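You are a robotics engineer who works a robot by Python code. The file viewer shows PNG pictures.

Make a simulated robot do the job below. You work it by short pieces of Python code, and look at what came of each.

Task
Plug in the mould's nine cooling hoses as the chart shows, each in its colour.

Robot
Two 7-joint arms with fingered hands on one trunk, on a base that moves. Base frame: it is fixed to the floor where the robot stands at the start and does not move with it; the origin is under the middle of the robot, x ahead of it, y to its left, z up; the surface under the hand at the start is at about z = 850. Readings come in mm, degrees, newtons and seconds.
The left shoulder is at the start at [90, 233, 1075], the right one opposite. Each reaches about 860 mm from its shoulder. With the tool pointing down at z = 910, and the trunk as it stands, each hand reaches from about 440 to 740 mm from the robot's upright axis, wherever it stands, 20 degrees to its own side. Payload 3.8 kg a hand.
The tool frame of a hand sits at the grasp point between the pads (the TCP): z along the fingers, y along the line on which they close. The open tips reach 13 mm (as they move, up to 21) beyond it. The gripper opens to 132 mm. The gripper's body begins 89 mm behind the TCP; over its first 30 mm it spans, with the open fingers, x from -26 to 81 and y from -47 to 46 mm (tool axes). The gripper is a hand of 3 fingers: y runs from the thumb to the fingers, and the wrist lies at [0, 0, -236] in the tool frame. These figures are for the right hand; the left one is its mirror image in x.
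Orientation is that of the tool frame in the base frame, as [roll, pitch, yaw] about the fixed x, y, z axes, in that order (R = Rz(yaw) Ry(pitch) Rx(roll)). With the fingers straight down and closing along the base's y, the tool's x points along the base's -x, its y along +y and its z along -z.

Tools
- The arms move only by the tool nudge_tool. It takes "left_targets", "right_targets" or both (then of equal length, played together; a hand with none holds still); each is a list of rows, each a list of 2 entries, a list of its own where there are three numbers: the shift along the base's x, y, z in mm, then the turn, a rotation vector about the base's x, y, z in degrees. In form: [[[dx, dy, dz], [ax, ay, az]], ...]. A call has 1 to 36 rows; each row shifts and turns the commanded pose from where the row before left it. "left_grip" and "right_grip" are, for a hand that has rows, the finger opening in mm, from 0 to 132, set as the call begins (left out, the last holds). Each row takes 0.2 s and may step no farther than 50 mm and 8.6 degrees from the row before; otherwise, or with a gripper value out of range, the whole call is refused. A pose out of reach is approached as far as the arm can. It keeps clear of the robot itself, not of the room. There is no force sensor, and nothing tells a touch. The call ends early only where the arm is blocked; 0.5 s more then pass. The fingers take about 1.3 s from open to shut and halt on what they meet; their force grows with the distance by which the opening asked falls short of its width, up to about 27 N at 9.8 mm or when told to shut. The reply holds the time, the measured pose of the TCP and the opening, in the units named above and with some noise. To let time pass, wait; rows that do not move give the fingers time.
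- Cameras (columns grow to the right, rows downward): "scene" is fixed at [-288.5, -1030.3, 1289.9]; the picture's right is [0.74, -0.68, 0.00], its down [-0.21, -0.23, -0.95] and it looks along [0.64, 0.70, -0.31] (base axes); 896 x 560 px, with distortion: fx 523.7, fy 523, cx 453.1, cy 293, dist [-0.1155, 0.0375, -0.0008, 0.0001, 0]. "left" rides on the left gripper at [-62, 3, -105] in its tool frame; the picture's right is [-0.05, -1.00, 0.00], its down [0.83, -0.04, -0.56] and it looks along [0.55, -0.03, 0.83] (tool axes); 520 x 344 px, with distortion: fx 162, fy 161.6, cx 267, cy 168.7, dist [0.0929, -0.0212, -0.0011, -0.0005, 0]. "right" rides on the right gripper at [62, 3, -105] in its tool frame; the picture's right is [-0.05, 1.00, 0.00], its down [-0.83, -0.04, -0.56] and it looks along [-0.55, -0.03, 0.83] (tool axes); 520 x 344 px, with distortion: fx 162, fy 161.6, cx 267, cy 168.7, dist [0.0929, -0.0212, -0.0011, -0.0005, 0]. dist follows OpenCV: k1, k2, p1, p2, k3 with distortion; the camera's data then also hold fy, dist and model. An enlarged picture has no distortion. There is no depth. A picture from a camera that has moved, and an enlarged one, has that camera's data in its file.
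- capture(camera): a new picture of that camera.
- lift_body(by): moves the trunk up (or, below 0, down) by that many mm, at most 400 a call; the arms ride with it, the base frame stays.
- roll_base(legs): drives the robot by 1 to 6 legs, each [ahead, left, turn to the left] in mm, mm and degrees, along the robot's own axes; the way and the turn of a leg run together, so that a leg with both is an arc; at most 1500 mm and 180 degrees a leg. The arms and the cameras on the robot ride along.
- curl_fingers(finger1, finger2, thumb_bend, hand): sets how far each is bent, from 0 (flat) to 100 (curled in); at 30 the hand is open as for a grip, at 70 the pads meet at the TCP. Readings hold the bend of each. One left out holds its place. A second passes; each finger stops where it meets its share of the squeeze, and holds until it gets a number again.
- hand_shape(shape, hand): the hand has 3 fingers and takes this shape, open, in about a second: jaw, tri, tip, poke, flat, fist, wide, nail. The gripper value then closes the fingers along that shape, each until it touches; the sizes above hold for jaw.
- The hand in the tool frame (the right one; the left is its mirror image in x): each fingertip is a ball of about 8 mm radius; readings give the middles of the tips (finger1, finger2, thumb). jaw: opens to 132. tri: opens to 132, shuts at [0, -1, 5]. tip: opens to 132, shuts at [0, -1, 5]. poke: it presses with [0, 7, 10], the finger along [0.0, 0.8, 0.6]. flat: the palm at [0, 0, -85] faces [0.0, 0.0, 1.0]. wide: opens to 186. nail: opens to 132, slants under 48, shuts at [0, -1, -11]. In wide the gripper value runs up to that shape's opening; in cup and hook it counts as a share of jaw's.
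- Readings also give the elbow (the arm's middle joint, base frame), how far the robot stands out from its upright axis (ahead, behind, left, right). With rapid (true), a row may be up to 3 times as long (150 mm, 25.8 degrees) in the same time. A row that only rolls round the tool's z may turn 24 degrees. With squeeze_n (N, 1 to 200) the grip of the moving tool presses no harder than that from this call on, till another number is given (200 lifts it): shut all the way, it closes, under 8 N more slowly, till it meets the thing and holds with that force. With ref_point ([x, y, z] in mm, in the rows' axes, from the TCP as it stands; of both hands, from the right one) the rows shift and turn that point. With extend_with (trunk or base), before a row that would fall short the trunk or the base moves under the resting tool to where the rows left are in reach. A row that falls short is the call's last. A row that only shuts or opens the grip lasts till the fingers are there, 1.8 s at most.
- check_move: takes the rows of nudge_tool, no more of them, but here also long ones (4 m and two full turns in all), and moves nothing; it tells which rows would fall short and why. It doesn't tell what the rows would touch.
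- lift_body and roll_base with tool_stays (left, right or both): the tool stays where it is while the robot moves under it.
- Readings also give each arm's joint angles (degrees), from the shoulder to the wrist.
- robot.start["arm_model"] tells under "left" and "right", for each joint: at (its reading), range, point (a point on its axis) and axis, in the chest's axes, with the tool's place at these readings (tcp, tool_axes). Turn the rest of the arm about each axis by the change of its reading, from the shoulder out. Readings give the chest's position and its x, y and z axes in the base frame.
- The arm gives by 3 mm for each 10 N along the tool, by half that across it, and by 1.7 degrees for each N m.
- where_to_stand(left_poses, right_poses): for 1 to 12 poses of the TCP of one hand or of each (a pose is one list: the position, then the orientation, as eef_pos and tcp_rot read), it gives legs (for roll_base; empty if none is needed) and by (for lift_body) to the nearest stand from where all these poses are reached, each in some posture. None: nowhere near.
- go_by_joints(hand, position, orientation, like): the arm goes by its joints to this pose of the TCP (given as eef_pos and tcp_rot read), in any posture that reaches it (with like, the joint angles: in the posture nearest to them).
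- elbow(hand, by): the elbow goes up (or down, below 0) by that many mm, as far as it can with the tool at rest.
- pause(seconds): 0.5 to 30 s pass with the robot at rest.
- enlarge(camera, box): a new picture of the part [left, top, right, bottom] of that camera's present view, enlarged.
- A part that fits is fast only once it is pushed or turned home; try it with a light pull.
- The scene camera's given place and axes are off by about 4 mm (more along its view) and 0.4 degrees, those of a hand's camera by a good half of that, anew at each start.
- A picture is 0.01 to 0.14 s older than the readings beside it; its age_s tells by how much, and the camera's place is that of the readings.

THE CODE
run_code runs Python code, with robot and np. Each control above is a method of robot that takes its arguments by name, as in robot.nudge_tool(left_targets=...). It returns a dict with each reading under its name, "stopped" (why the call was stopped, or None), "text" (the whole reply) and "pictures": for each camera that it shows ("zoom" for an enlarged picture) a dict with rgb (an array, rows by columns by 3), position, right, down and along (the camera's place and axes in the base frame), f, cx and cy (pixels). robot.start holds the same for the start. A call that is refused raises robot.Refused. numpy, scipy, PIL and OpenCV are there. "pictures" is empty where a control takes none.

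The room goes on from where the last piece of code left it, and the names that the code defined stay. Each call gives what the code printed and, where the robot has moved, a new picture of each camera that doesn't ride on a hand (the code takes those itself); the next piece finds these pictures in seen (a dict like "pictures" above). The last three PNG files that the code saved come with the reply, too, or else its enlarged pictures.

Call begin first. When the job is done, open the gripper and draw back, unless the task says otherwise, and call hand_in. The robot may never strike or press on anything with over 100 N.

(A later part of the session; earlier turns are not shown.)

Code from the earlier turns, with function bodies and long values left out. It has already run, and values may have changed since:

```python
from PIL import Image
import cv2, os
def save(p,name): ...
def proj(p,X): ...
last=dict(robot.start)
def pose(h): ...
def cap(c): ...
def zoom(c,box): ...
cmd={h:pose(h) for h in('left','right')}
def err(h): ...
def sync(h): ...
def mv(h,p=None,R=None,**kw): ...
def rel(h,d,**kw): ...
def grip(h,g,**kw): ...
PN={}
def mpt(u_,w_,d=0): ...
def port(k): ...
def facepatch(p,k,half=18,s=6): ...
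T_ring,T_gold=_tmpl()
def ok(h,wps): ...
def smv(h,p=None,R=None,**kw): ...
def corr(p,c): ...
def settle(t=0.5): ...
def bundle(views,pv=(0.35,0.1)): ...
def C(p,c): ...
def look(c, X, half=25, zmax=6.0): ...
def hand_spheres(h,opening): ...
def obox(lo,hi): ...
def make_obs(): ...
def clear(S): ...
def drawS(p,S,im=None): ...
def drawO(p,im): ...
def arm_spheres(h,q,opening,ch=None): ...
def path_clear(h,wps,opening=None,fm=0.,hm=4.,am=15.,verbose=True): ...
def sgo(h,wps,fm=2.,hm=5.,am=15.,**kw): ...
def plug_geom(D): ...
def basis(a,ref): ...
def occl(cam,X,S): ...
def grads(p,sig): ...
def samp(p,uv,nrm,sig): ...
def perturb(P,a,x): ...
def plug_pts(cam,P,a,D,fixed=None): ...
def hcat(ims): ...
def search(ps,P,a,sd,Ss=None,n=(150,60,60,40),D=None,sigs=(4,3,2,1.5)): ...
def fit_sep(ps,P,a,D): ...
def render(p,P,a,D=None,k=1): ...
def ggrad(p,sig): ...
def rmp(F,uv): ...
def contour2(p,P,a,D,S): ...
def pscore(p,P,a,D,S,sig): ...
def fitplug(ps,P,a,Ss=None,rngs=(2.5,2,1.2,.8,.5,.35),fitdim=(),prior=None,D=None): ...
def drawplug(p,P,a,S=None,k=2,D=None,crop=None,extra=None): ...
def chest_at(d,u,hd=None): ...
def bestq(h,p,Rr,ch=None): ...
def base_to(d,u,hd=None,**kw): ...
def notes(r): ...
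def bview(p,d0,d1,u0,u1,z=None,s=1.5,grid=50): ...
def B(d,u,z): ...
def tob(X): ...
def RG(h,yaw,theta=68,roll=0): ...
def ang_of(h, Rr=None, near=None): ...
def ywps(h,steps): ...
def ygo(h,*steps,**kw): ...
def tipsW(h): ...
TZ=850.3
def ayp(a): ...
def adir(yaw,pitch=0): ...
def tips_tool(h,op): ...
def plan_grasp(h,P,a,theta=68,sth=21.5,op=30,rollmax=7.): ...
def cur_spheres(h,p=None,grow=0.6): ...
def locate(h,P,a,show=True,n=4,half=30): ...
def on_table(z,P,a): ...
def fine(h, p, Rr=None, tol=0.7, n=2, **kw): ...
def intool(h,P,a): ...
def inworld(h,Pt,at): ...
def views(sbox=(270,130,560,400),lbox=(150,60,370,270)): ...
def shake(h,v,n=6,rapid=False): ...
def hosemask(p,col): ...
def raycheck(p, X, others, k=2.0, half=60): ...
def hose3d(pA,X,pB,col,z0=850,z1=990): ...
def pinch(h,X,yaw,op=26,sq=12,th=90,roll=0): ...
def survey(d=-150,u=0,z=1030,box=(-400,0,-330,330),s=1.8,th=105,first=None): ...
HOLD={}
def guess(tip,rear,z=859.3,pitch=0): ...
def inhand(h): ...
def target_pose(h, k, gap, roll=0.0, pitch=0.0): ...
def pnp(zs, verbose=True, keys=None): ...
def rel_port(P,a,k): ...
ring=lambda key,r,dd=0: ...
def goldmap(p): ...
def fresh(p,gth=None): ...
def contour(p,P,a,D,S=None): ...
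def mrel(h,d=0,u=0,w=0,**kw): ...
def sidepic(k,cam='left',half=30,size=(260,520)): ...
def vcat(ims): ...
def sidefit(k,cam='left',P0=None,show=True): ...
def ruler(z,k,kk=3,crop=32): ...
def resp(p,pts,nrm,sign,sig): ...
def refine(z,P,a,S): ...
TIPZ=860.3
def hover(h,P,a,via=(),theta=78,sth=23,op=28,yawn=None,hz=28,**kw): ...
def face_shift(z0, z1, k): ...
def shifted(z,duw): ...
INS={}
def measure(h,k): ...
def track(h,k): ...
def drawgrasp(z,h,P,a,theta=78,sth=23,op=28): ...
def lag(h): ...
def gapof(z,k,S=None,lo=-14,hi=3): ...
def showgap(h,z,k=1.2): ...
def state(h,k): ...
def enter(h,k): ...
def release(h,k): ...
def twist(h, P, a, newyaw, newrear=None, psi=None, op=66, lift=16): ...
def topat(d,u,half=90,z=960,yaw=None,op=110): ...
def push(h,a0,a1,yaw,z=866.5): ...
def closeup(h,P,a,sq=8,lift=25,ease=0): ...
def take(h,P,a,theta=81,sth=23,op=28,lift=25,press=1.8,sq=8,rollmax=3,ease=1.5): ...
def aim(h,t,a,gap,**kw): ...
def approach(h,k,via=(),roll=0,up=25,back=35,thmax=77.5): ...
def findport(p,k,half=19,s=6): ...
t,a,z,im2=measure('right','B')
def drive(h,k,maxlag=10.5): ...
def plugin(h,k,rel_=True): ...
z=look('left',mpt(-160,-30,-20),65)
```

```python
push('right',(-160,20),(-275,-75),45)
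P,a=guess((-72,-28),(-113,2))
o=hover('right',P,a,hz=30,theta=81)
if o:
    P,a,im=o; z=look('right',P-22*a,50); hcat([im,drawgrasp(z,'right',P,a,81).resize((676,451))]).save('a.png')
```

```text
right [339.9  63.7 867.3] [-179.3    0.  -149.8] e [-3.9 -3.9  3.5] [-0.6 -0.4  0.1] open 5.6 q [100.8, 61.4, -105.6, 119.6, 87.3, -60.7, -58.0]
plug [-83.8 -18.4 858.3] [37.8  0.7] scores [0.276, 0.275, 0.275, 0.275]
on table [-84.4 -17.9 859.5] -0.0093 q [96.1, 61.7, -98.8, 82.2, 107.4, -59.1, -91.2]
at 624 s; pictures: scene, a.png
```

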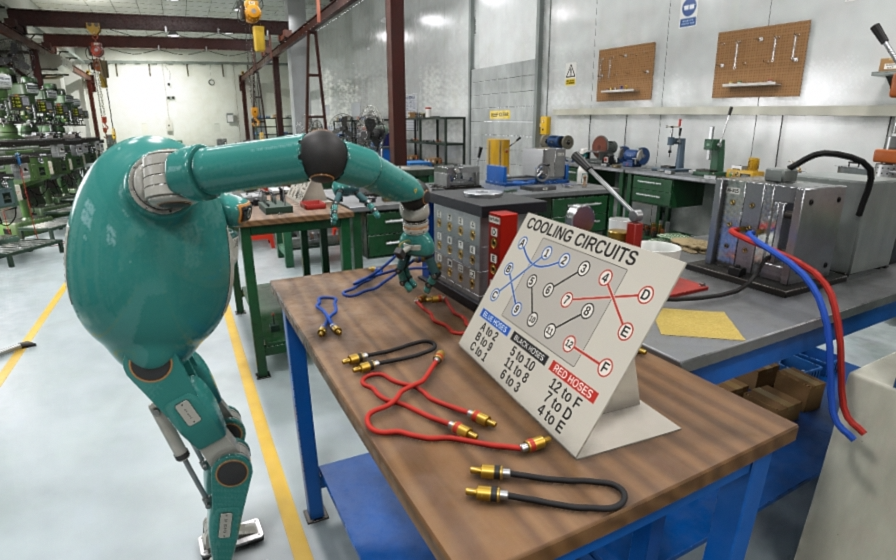

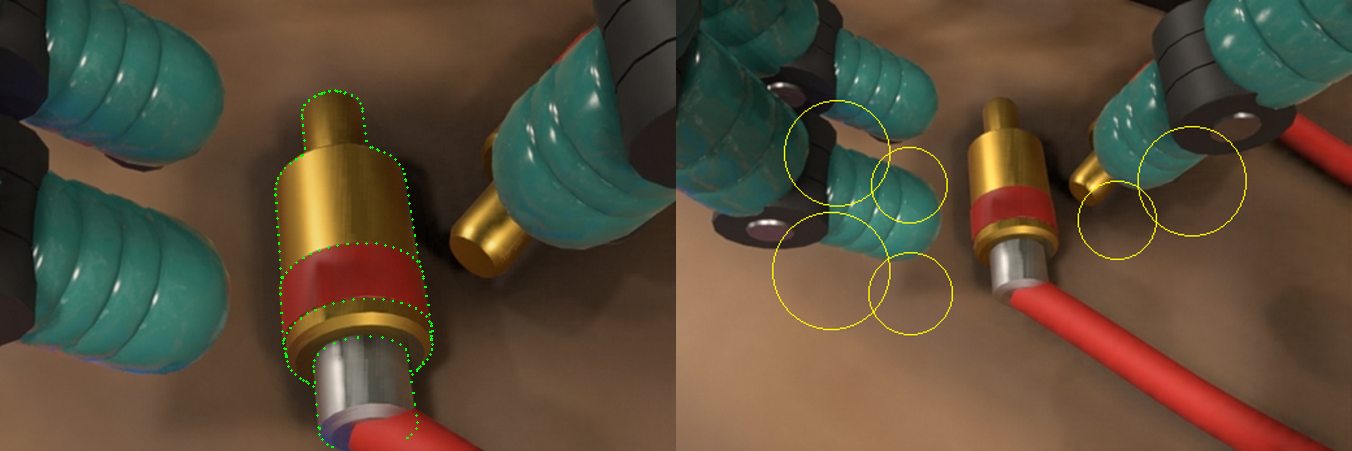

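```python
def take(h,P,a,theta=81,sth=23,op=28,lift=25,press=1.8,sq=8,rollmax=3,ease=1.5,slide=0,side=0):
    if abs(ayp(a)[1])<3: a=adir(ayp(a)[0]); P=P*[1,1,0]+[0,0,TZ+9]
    zo,pg,ang=plan_grasp(h,P,a,theta,sth,op,rollmax); Rr=RG(h,*ang); off=slide*adir(ang[0])+side*adir(ang[0]+90); p2=pg+off
    if not (ok(h,[(p2+[0,0,10],Rr),(pg,Rr)]) and path_clear(h,[(p2+[0,0,10],Rr),(p2,Rr),(pg,Rr)],op,-1.5,3,8)): return None
    mv(h,p2+[0,0,24],Rr,step=15,grip=op,quiet=True); e=np.clip(err(h)[0],-6,6)*[1,1,0]
    mv(h,p2-e+[0,0,16],step=5,quiet=True); e=np.clip(err(h)[0],-6,6)*[1,1,0]
    mv(h,p2-e+[0,0,7],step=5,quiet=True); e=np.clip(err(h)[0],[-6,-6,-3],[6,6,4]); print('standing',e)
    if slide:
        mv(h,p2-e+[0,0,1.5],step=4,quiet=True); mv(h,pg+side*adir(ang[0]+90)-e+[0,0,1.5],step=3,quiet=True); e[:2]=np.clip(err(h)[0][:2],-6,6)
    pg=pg+side*adir(ang[0]+90)
    mv(h,pg-e-[0,0,press*(zo>0)],step=4,quiet=True)
    e=pose(h)[0]-pg
    print('zo',round(zo,1),'ang',np.array(ang),'at',e,'cmd',cmd[h][0]-pg,'tips z',tipsW(h)[:,2])
    P2,a2,im,z=locate(h,P,a,n=1); P2=P2-0.018*(P2-z['position']); moved=np.linalg.norm(P2-P); print('plug moved',round(moved,1))
    if e[2]>2.2 or np.abs(e[:2]).max()>3.5 or moved>4:
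        print('NOT CLOSING'); return im
    im2=closeup(h,P,a,sq,lift,ease*(zo>0)); return hcat([im,im2])
im=take('right',P,a,slide=-9); im.save('a.png')
```

```text
standing [-2.5 -3.5  1.7]
zo 2.6 ang [37.8 81.   3. ] at [ 0.  -1.   0.7] cmd [ 2.1  3.5 -3.5] tips z [859.4 863.9 862. ]
plug [-82.5 -19.1 859.5] [37.8  0. ] scores [0.277]
plug moved 2.1
right open 10.4 [[11.6, 12.7, 4.9], [-11.5, 14.7, 6.0], [-0.6, -13.6, 3.1]]
settled 11.4 [[11.6, 12.7, 4.9], [-12.5, 14.0, 4.9], [-0.6, -13.6, 3.1]] [860.7 864.5 863.3]
lifted 11.5 [[11.6, 12.7, 4.9], [-12.5, 14.0, 4.9], [-0.6, -13.6, 3.1]]
plug [-81.5 -19.2 880.5] [35.5 -0.7] scores [0.266, 0.266, 0.266]
in hand P [-27.2  -0.5  15.6] theta 80.5 side -2.1 s [40.5 16.8 27.8] rad [12.4 16.1 16.2] lat [19.3 30.2 29.2]
at 634 s; pictures: scene, a.png
```

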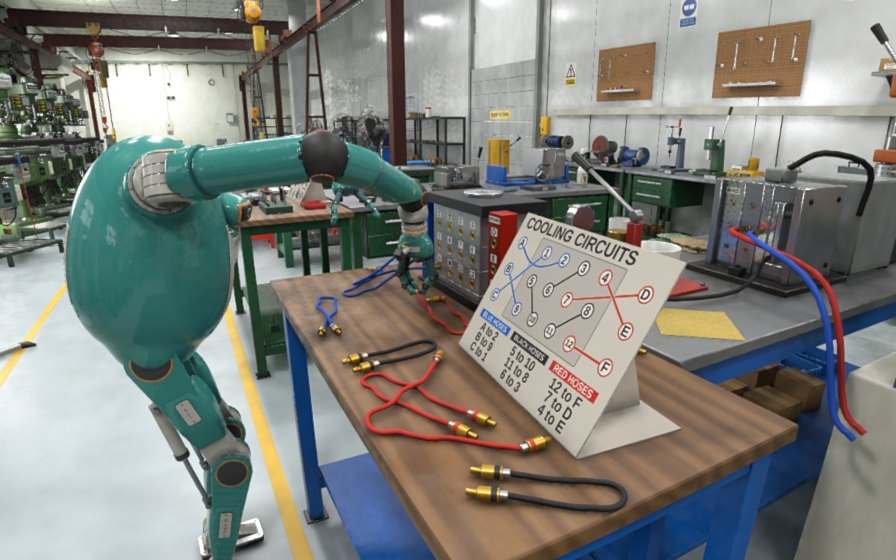

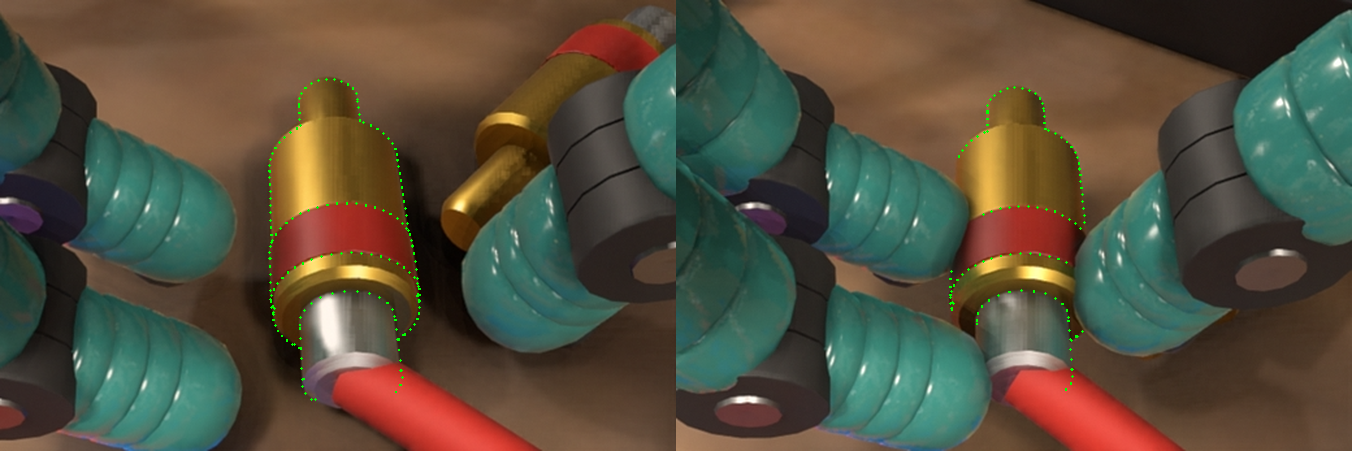

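```python
ygo('right',(B(-160,-10,900),None),(B(-270,-10,900),(60,81)),step=12)
Lq=look('left',B(-150,80,860),170); Sq=C(zoom('scene',[320,240,500,370]),'scene')
hcat([Image.fromarray(Sq['rgb']),Image.fromarray(Lq['rgb']).rotate(180).resize((843,562))]).save('a.png')
```

```text
right [326.6  -3.7 903.3] [-179.5    9.1 -134.9] e [-2.6 -4.2  3.3] [-0.3 -0.4 -0.1] open 11.5 q [99.4, 81.6, -103.6, 124.9, 90.1, -54.9, -88.8]
at 637 s; pictures: scene, a.png
```

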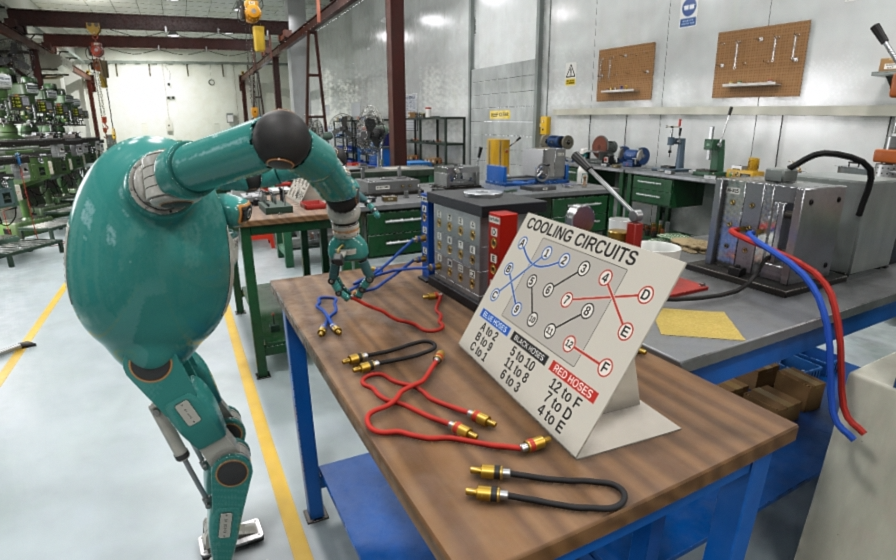

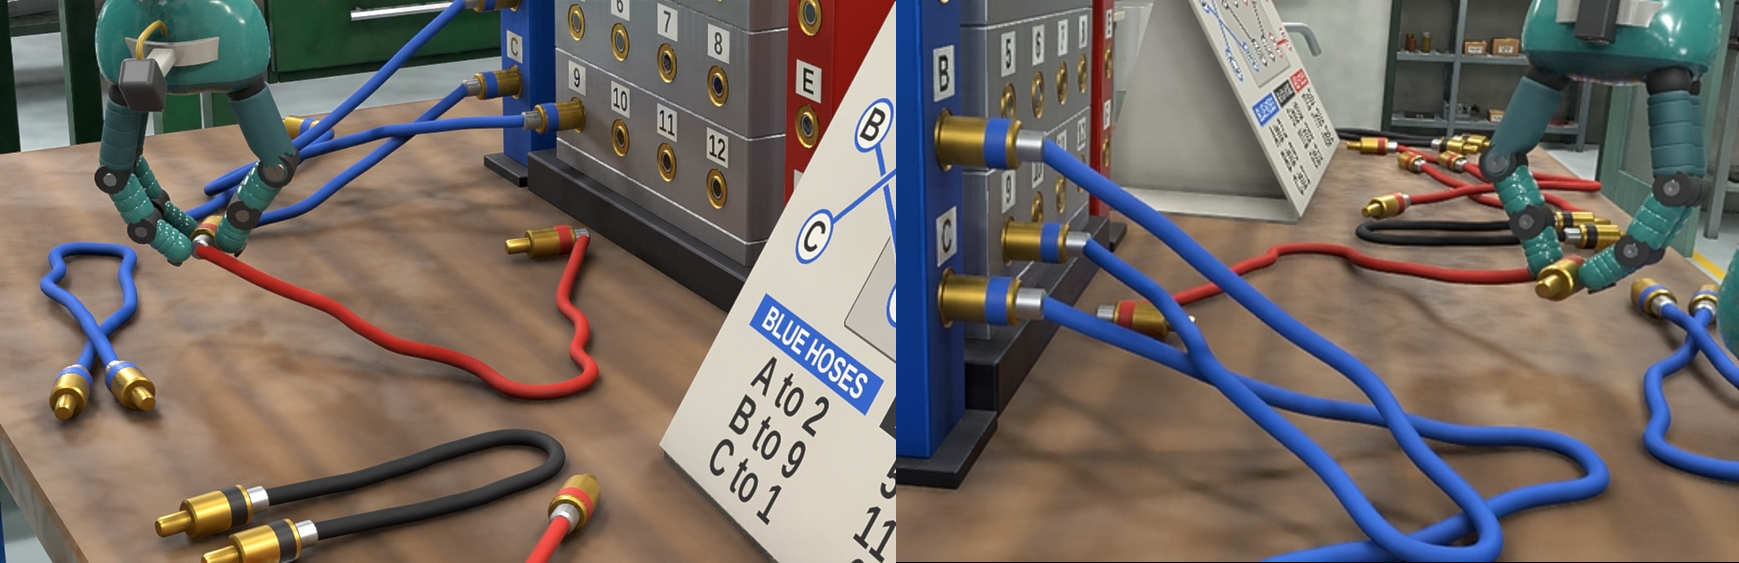

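```python
def reseat(h,d,u,yaw,theta=81,sth=22):
    Pt,at=HOLD[h]; th=np.degrees(np.arccos(at[2])); sg=1 if h=='right' else -1; Rr=RG(h,yaw,th,3*sg)
    p=B(d,u,TZ+9)-Rr@Pt; T=tips_tool(h,14)@Rr.T+p; p[2]+=max(0,TIPZ-T[:,2].min())
    if not ygo(h,(p+[0,0,20],(yaw,th,3*sg)),step=15,quiet=True): return None
    mv(h,p+[0,0,8],step=6,quiet=True); e=np.clip(err(h)[0],-6,6); mv(h,p-e+[0,0,0.3],step=3,quiet=True)
    P,a=inworld(h,*HOLD[h]); grip(h,24,squeeze_n=200); settle()
    P,a,im,z=locate(h,P,a); P,t=on_table(z,P,a); print('on table',tob(P),round(t,3))
    a=adir(ayp(a)[0]); P[2]=TZ+9
    zo,pg,ang=plan_grasp(h,P,a,theta,sth,24,3); rel(h,[0,0,2.5],quiet=True); e=err(h)[0]
    mv(h,pg-e+[0,0,2],RG(h,*ang),step=4,quiet=True); e=err(h)[0]; mv(h,pg-e-[0,0,1.8],step=3,quiet=True); print('at',pose(h)[0]-pg,tipsW(h)[:,2])
    return hcat([im,closeup(h,P,a,8,25,1.5)])
im=reseat('right',-200,-25,55); im.save('a.png')
```

```text
right open 25.1 [[11.9, 19.3, 4.7], [-12.0, 19.8, 6.2], [-0.1, -21.3, 4.0]]
plug [-201.8  -21.5  857.5] [51.7  0.6] scores [0.247, 0.247, 0.247, 0.246]
on table [-202.8  -20.1  859.5] -0.019
at [ 0.3  1.2 -0.1] [860.2 862.5 861.1]
right open 10.7 [[12.4, 12.7, 5.9], [-11.7, 15.5, 6.0], [0.0, -15.1, 3.6]]
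settled 9.7 [[11.8, 12.8, 4.6], [-12.0, 15.2, 4.7], [-0.5, -13.3, 3.7]] [859.8 863.6 861.4]
lifted 9.7 [[11.8, 12.8, 4.6], [-12.0, 15.2, 4.7], [-0.5, -13.3, 3.7]]
plug [-201.   -23.1  880.7] [50.3 -0. ] scores [0.251, 0.25, 0.25]
in hand P [-23.8  -0.7  13.8] theta 81.0 side -1.2 s [36.9 13.4 24.3] rad [13.2 17.2 14.5] lat [15.4 24.5 25.8]
at 648 s; pictures: scene, a.png
```

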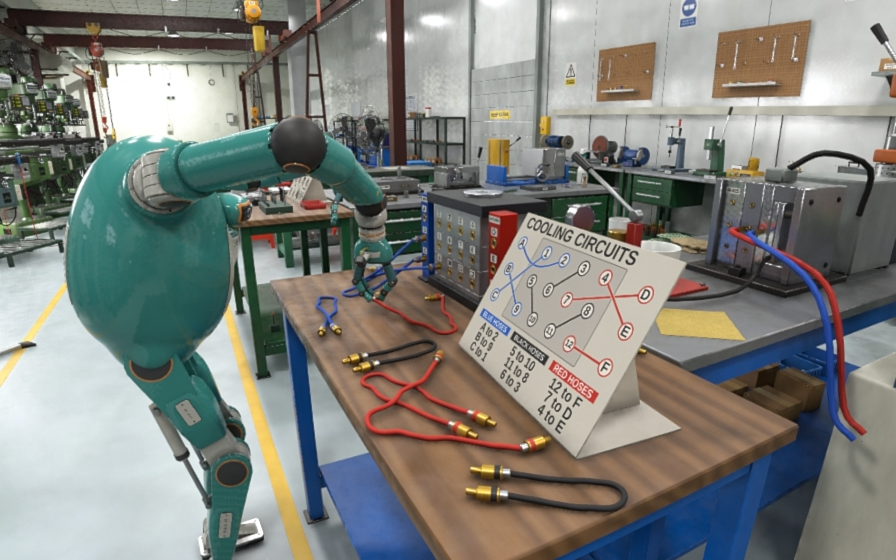

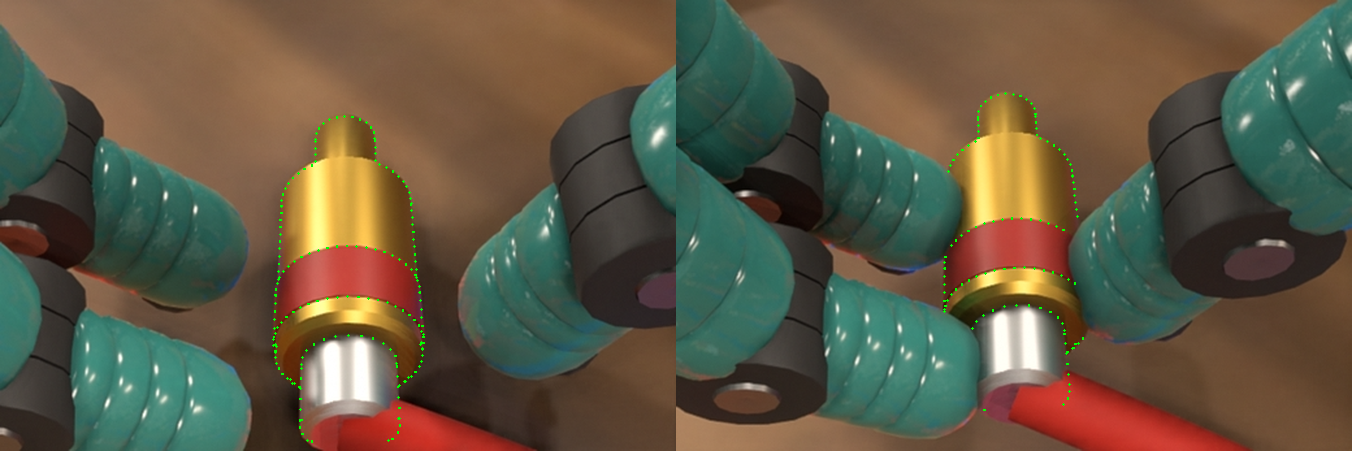

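```python
ygo('right',(B(-150,20,1050),(20,70)),(B(-140,20,1250),(0,45)),(B(-160,10,1345),(0,35)),step=15)
settle(2); print(last['right_fingertips'])
Sq=C(zoom('scene',[300,90,520,360]),'scene'); Lq=C(cap('left'),'left')
hcat([Image.fromarray(Sq['rgb'][:,150:750]),Image.fromarray(Lq['rgb']).rotate(180).resize((850,562))]).save('a.png')
```

```text
right [ 427.8  -51.6 1347.7] [179.9  55.3 164.3] e [-2.6 -4.5  2.7] [-0.  -0.3 -0.7] open 9.7 q [134.9, 88.7, -82.5, 113.4, 85.3, -77.2, -33.2]
[[11.8, 12.8, 4.6], [-12.0, 15.2, 4.7], [-0.5, -13.3, 3.7]]
at 659 s; pictures: scene, a.png
```

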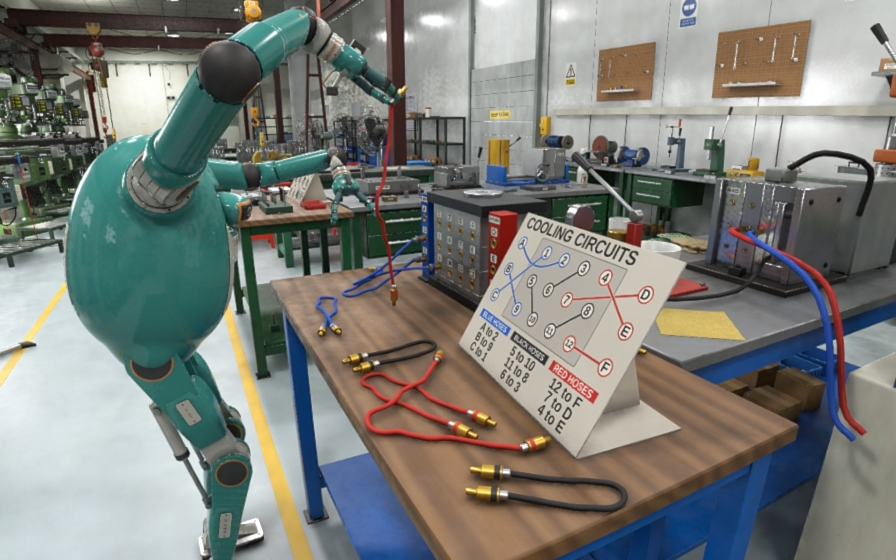

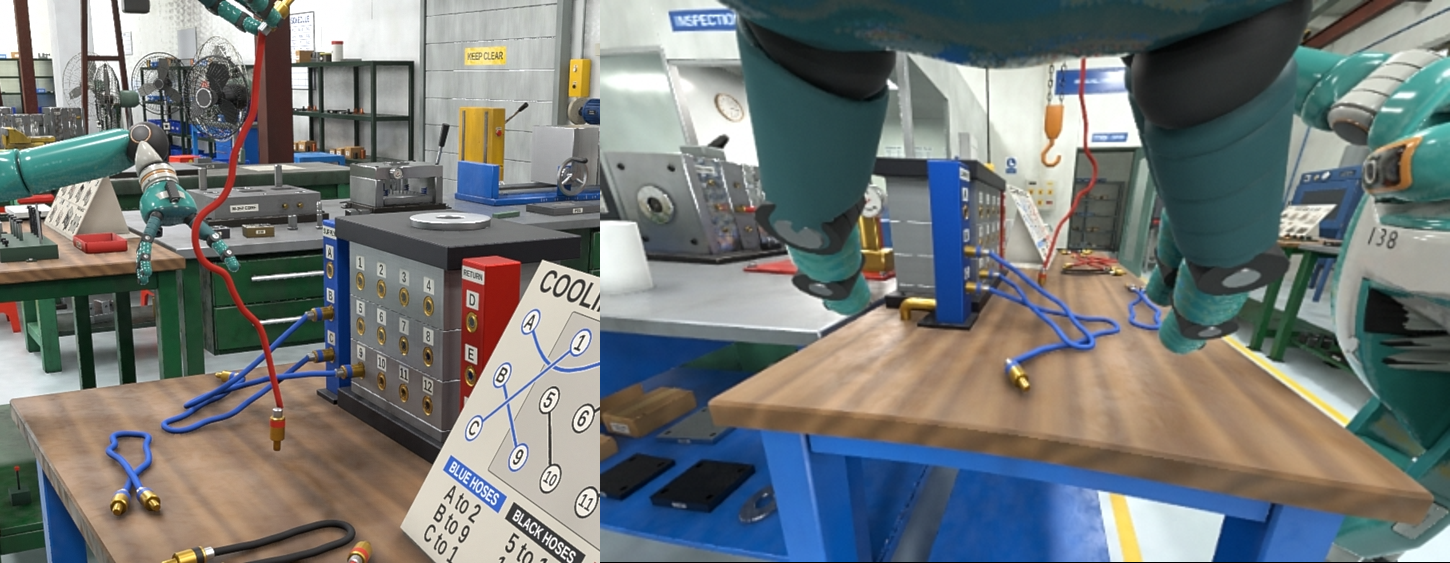

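```python
ygo('right',(B(-160,10,1375),None),(B(-235,-25,1375),(0,40)),step=12,quiet=True); settle(1.5)
ygo('right',(B(-235,-25,1335),None),(B(-220,50,1270),(0,45)),(B(-170,150,1100),(0,65)),(B(-120,185,960),(0,77)),step=15)
Sq=C(zoom('scene',[320,220,520,380]),'scene'); Lq=look('left',B(-150,80,880),170)
hcat([Image.fromarray(Sq['rgb']),Image.fromarray(Lq['rgb']).rotate(180).resize((843,562))]).save('a.png')
```

```text
right [ 420.7 -230.5  965. ] [-179.7   13.2  165. ] e [-3.3 -4.   5. ] [-0.3 -0.1 -0.1] open 9.1 q [100.5, 82.7, -104.5, 85.5, 103.8, -59.6, -70.6]
at 676 s; pictures: scene, a.png
```

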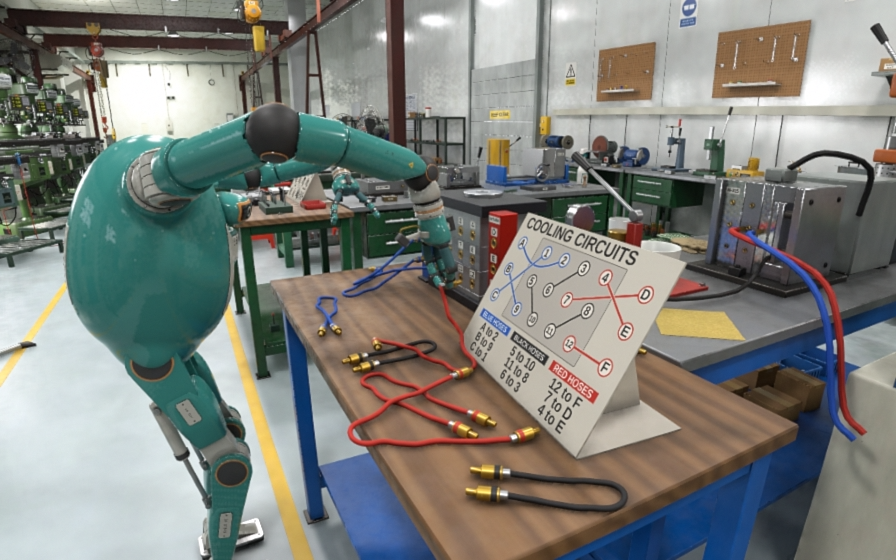

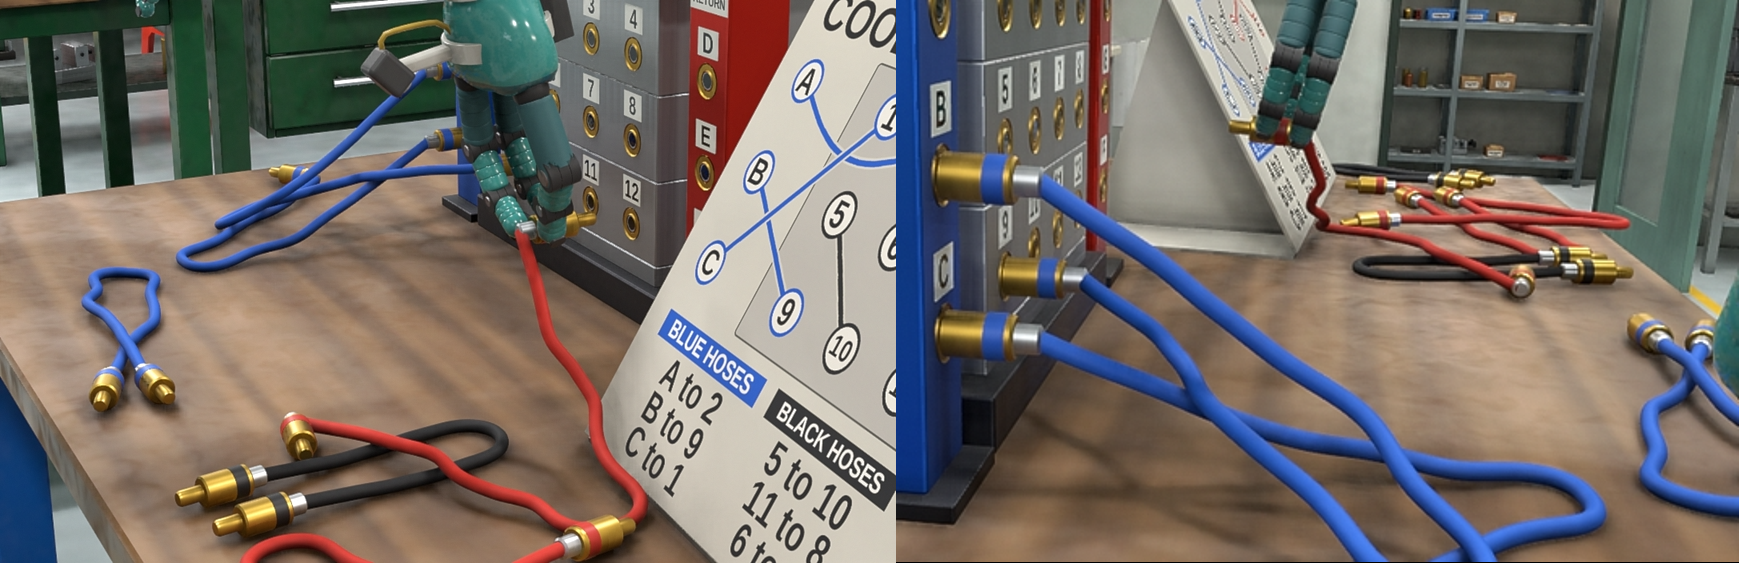

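```python
sync('right')
im=approach('right','F',up=20,back=25)
if im: im.save('a.png')
```

```text
q [95.7, 70.6, -104.7, 68.6, 109.5, -57.0, -78.5] 9.1 pitch 3.5
tip [-30.6  -0.7  -1.7] ang [-1.1  3.6] port off [-0.2 -0.9] score 0.225 theta 81.0 s [34.7 11.  21.4]
tip [-20.5   0.2   0.2] ang [0.2 3.1] port off [-0.  -1.3] score 0.23 theta 80.6 s [35.1 11.4 21.7]
at 679 s; pictures: scene, a.png
```

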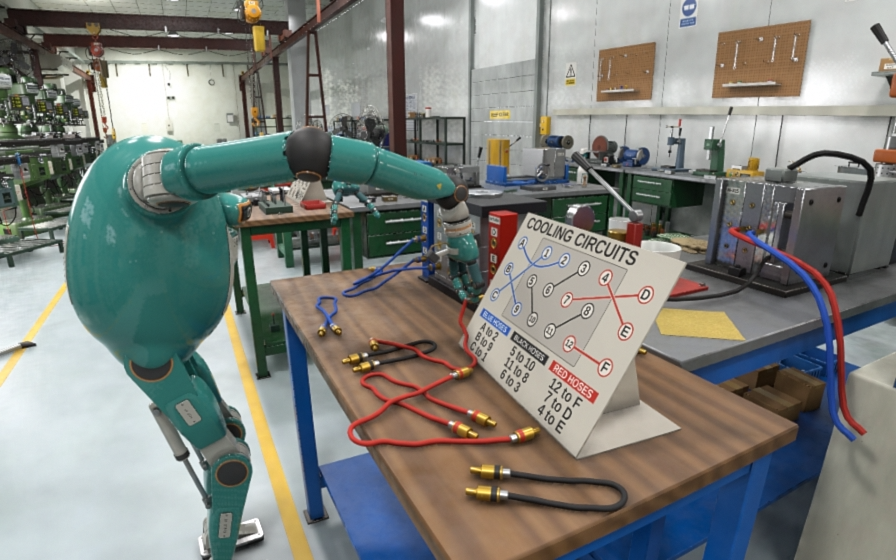

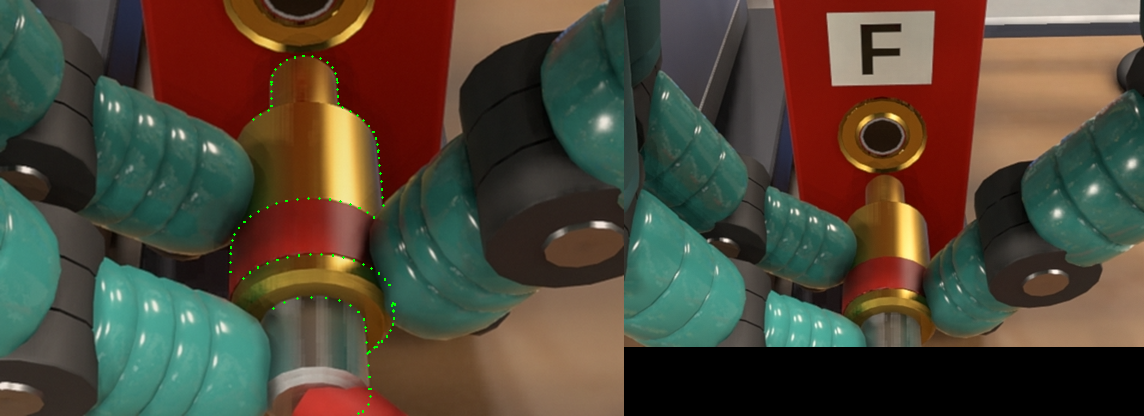

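```python
im=plugin('right','F'); im.save('a.png')
```

```text
track tip [-4.8 -0.2  1. ] ang [0.2 3.3] match 0.98
track tip [ 7.9 -0.1  0.2] ang [0.2 3. ] match 0.97
  gap -7.9 tilt [-0.1  2.2] 0.231 lag [ 0.1 -1.3 -0.2] open 9.2
right open 10.2 [[11.8, 12.8, 4.6], [-12.2, 14.3, 5.1], [-0.3, -13.2, 3.9]]
track tip [11.2  0.7 -0.3] ang [0.2 2.5] match 0.95
  gap -5.5 tilt [0.7 3.3] 0.224 lag [ 3.1 -0.2 -0.3] open 10.5
track tip [14.8  0.5  0.7] ang [0.2 2.5] match 0.86
  gap -1.3 tilt [ 1.4 -0.4] 0.229 lag [ 3.  -1.7 -0.2] open 10.4
track tip [15.5  0.5  1.1] ang [0.2 2.5] match 0.86
  gap -1.0 tilt [ 1.2 -0.4] 0.225 lag [ 4.1 -1.1 -0.8] open 10.4
track tip [15.2  0.4  1.7] ang [0.1 2.2] match 0.85
  gap -1.3 tilt [ 1.4 -0.9] 0.225 lag [ 5.8 -1.5 -1.1] open 10.5
track tip [14.4 -0.1  2.9] ang [0.  3.2] match 0.87
  gap -1.2 tilt [ 0.7 -1.5] 0.233 lag [-3.4 -1.2 -0.6] open 9.5
pull: moved [-0.5 -0.1  0.1]
right open 29.0 [[12.2, 21.3, 4.2], [-11.7, 22.2, 5.0], [-0.5, -22.9, 4.1]]
SEATED gap -2.3 [ 0.  -0.3] 0.258 match 0.92
at 691 s; pictures: scene, a.png
```

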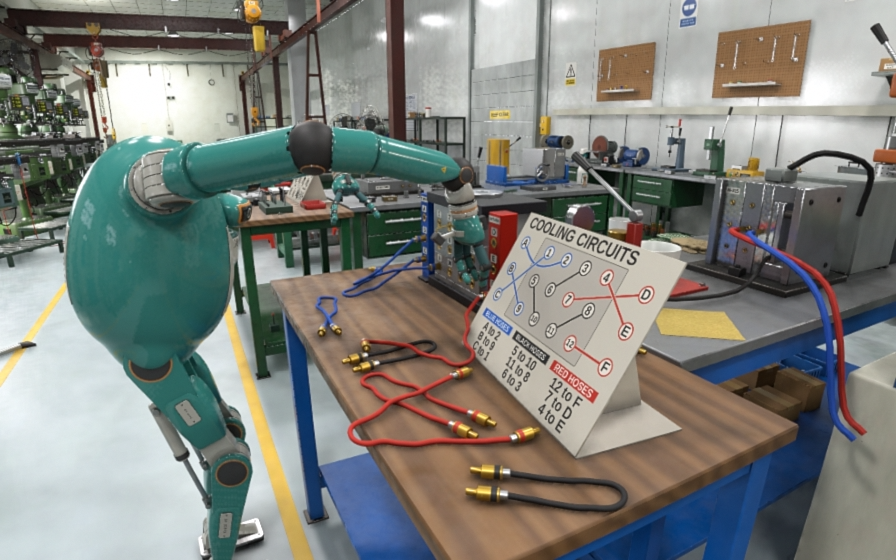

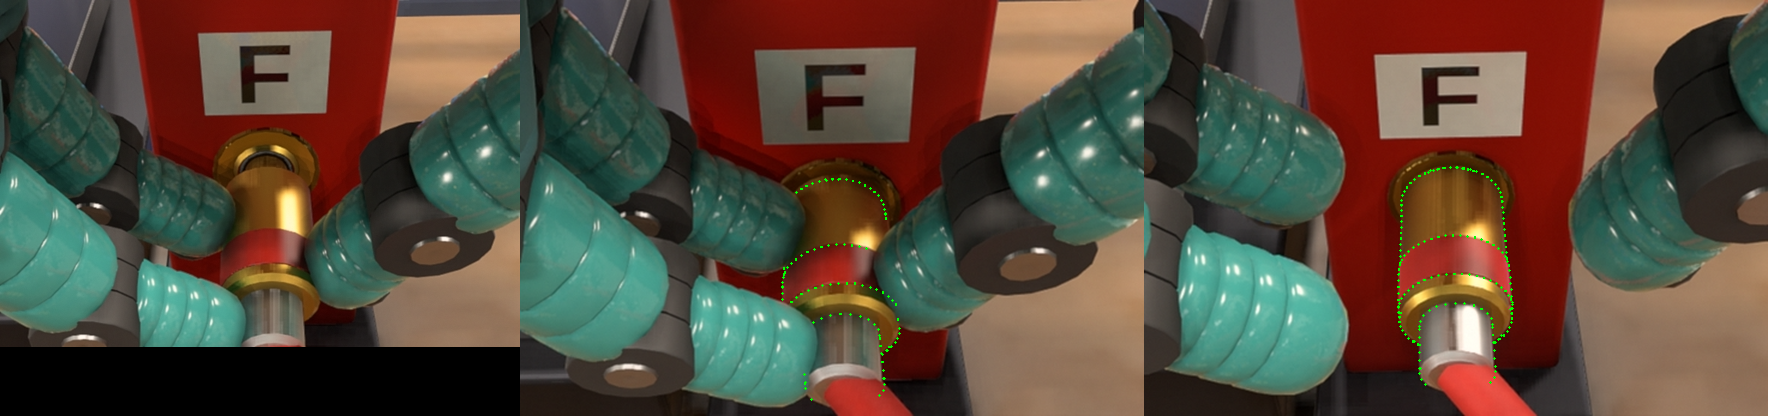

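```python
import inspect
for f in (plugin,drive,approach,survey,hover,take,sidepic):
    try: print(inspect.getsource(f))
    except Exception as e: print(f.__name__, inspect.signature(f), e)
print(tob(pose('right')[0]) if isinstance(pose('right'),(tuple,list)) else pose('right'))
z=look('left',port('F'),40); 
print(type(z))
save(z,'a.png') if False else None
```

```text
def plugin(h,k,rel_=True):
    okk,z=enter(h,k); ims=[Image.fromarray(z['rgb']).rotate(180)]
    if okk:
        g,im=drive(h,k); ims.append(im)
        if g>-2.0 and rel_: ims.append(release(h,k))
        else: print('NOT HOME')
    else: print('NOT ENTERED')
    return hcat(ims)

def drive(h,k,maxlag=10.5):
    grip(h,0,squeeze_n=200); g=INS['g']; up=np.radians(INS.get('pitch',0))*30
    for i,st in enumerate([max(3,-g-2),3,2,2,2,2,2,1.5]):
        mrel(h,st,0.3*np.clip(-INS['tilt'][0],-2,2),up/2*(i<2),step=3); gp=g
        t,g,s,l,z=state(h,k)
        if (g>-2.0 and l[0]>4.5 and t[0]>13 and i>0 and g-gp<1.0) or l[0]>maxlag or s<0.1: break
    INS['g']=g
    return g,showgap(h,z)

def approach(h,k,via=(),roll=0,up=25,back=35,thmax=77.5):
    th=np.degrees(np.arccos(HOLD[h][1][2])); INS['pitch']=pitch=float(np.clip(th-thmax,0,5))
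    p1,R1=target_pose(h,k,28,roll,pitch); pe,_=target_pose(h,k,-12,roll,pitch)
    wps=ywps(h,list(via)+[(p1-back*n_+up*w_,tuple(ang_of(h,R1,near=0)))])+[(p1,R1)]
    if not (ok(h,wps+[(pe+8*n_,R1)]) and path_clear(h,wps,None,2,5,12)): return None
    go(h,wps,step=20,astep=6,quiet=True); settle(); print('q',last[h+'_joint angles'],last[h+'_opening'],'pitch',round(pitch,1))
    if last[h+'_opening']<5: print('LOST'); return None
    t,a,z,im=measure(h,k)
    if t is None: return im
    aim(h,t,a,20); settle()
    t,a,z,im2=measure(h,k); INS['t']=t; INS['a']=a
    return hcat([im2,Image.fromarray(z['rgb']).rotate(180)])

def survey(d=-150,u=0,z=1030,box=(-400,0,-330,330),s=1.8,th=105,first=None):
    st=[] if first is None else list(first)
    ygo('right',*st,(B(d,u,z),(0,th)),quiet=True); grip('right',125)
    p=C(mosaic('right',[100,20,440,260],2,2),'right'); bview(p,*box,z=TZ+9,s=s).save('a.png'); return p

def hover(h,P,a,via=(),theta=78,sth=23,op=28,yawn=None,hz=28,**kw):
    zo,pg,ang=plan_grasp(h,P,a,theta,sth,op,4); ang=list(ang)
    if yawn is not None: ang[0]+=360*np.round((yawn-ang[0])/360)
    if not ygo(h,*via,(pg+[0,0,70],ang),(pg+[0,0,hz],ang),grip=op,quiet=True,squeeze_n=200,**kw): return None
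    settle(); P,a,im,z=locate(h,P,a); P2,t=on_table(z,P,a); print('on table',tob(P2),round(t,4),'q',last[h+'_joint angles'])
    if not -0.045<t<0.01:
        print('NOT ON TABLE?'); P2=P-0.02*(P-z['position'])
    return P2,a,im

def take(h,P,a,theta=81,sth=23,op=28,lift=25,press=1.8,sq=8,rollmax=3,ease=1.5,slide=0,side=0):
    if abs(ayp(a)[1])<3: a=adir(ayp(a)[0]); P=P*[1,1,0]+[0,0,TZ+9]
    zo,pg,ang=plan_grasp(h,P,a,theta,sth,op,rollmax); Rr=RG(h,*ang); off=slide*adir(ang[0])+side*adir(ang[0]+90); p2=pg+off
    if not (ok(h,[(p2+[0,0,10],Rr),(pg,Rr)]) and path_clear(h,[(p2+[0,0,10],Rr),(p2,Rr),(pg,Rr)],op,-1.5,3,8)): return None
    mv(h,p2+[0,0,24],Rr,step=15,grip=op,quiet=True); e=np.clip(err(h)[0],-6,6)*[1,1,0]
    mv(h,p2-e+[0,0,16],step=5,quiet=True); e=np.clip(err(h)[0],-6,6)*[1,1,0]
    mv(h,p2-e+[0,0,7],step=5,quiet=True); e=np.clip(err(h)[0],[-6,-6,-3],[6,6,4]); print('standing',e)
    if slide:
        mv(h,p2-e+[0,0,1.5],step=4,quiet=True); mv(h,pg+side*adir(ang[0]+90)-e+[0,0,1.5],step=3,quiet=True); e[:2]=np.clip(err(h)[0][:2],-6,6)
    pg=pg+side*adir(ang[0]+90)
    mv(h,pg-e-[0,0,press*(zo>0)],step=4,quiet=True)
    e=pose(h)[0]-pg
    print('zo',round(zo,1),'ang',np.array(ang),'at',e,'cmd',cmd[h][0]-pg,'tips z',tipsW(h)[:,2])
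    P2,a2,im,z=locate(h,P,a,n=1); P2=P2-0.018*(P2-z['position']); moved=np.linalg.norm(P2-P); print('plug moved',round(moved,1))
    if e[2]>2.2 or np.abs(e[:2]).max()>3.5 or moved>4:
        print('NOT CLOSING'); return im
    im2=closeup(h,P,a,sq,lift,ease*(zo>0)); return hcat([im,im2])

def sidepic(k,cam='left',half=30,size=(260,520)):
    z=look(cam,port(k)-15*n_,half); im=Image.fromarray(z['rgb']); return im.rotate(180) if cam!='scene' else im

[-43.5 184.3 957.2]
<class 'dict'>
at 691 s; pictures: 1078_zoom.png
```

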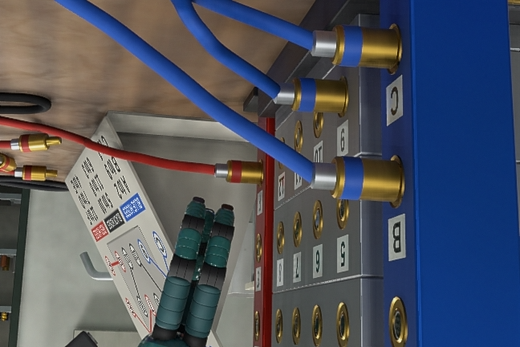

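```python
im=Image.fromarray(z['rgb']).crop((200,130,320,215)).resize((960,680),Image.BICUBIC).rotate(180); im.save('a.png')
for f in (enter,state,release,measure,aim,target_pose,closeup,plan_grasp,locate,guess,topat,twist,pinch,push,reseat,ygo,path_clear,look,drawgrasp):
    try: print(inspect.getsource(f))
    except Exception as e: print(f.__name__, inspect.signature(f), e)
```

```text
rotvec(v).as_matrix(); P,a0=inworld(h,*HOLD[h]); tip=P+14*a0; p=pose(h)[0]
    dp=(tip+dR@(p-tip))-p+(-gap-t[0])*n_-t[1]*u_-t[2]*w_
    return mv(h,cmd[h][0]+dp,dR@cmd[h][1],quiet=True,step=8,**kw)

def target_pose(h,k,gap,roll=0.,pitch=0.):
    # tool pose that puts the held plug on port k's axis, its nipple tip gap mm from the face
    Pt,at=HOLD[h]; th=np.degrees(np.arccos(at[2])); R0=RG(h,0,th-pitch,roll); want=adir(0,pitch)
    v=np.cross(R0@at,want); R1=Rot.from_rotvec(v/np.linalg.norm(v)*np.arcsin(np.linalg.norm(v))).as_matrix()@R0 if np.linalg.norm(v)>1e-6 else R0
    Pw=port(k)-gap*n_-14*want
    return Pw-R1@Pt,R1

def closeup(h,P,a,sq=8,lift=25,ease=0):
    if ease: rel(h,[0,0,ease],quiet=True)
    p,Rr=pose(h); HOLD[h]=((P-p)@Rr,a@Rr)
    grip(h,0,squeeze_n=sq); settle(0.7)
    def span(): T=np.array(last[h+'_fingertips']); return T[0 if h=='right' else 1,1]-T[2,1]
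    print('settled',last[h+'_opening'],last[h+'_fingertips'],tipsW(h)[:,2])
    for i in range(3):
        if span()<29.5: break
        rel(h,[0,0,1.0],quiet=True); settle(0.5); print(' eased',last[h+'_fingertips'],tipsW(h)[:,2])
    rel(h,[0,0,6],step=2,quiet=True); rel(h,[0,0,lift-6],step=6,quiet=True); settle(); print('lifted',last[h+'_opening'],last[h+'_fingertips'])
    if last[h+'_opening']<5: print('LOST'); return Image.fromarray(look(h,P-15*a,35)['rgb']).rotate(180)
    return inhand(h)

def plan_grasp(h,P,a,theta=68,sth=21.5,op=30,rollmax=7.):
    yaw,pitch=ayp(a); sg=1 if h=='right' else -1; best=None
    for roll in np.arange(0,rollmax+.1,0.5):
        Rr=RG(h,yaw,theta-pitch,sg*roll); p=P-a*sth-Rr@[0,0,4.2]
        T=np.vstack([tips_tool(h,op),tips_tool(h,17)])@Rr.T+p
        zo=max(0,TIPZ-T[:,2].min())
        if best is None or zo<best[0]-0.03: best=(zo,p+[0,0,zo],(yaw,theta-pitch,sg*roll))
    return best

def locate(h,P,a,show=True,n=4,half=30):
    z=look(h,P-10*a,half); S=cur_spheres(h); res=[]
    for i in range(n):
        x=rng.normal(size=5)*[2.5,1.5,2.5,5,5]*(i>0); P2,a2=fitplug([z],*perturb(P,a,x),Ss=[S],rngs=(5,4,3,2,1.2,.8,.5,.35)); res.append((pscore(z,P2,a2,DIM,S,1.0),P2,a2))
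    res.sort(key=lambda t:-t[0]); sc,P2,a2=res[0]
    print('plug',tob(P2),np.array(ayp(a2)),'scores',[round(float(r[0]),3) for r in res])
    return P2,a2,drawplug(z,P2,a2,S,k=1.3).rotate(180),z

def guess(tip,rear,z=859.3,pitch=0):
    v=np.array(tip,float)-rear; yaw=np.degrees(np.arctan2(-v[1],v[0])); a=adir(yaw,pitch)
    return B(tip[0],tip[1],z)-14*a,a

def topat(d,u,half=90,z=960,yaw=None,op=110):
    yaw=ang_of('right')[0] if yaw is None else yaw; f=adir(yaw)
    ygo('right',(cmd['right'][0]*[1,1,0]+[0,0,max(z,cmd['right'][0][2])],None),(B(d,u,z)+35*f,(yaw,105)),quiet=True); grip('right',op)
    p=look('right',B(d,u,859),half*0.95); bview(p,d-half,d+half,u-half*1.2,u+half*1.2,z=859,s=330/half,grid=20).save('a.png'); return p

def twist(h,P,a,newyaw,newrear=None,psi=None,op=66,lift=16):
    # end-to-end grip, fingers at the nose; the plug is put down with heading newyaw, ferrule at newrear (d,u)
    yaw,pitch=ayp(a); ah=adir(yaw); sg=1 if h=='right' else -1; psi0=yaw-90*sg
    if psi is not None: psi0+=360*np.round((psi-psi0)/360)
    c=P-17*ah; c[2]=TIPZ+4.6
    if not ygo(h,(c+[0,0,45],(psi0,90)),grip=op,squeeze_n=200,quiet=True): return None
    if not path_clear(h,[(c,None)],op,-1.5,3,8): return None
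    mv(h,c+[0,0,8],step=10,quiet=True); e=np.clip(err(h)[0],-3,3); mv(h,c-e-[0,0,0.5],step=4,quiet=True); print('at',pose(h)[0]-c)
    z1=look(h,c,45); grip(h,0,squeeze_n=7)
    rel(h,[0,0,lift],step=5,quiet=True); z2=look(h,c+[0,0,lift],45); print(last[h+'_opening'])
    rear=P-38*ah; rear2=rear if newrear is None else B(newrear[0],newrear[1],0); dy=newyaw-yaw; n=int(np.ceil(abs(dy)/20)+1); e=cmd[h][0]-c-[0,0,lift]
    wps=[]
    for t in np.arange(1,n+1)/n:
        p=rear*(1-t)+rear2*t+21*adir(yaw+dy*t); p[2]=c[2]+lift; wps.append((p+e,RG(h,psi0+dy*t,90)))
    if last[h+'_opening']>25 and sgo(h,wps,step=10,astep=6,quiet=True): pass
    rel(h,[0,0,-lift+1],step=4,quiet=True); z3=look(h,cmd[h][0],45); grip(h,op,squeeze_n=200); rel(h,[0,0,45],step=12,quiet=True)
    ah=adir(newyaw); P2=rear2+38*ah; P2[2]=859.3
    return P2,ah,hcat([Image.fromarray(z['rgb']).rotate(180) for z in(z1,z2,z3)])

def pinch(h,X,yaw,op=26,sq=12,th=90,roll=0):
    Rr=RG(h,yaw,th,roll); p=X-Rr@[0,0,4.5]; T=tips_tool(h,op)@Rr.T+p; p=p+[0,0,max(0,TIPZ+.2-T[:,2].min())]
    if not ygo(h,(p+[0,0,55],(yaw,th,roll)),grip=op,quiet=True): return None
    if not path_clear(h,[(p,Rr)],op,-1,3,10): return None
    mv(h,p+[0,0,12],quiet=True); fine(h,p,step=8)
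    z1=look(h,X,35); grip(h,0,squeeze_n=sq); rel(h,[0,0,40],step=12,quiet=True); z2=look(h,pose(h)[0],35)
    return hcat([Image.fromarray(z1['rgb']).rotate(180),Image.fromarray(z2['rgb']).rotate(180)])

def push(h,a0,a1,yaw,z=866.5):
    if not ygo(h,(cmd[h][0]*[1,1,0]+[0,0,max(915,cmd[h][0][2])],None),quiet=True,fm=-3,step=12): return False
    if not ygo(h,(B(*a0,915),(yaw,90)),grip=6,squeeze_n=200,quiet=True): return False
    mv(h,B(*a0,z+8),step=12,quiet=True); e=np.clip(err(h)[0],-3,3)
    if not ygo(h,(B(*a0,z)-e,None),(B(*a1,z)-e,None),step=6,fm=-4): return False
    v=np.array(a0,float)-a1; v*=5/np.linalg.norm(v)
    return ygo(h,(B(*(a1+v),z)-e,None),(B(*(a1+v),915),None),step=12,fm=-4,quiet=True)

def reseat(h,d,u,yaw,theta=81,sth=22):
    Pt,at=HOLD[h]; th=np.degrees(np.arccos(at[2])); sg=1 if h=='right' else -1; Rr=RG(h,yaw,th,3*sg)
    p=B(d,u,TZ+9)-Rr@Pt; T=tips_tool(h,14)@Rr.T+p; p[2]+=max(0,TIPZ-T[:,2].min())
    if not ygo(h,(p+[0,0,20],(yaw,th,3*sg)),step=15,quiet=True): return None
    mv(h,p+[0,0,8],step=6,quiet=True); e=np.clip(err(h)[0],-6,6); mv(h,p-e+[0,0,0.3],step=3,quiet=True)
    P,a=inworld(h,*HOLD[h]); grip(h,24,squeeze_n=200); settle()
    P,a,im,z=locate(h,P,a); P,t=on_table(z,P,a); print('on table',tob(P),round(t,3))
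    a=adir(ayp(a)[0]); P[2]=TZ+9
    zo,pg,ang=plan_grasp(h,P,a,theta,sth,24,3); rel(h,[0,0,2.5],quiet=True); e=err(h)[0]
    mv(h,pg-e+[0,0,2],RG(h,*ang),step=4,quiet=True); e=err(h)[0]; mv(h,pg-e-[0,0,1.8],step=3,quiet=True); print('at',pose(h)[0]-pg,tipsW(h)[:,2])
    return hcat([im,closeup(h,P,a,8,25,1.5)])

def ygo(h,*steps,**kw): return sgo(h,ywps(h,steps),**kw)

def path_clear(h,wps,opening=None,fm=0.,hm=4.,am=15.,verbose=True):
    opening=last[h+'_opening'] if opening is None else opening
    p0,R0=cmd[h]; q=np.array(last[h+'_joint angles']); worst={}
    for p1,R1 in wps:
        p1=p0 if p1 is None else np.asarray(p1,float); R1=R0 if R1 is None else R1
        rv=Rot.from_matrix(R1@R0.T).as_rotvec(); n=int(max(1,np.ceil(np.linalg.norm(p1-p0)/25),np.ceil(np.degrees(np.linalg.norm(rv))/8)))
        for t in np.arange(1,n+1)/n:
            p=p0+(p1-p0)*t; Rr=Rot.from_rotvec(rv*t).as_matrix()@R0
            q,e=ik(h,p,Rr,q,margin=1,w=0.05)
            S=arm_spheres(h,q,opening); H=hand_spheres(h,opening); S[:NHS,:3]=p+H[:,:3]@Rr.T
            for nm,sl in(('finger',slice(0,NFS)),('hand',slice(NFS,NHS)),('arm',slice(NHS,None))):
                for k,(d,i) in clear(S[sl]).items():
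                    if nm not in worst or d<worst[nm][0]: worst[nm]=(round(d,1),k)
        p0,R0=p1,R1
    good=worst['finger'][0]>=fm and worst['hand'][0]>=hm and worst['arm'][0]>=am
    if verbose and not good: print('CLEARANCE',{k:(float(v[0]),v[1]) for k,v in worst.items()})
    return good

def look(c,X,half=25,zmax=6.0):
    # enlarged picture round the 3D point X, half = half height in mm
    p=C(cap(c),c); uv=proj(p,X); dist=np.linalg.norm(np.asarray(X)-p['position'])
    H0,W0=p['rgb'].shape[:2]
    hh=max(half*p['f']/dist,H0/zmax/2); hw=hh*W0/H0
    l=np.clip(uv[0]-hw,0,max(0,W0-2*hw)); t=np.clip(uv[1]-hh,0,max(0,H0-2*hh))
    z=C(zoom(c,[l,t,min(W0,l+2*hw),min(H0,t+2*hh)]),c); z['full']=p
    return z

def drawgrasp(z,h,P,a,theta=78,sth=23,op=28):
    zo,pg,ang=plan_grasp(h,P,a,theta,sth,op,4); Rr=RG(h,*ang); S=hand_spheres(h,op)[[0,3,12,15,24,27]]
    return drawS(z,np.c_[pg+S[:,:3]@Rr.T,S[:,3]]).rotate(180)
at 691 s; pictures: a.png
```

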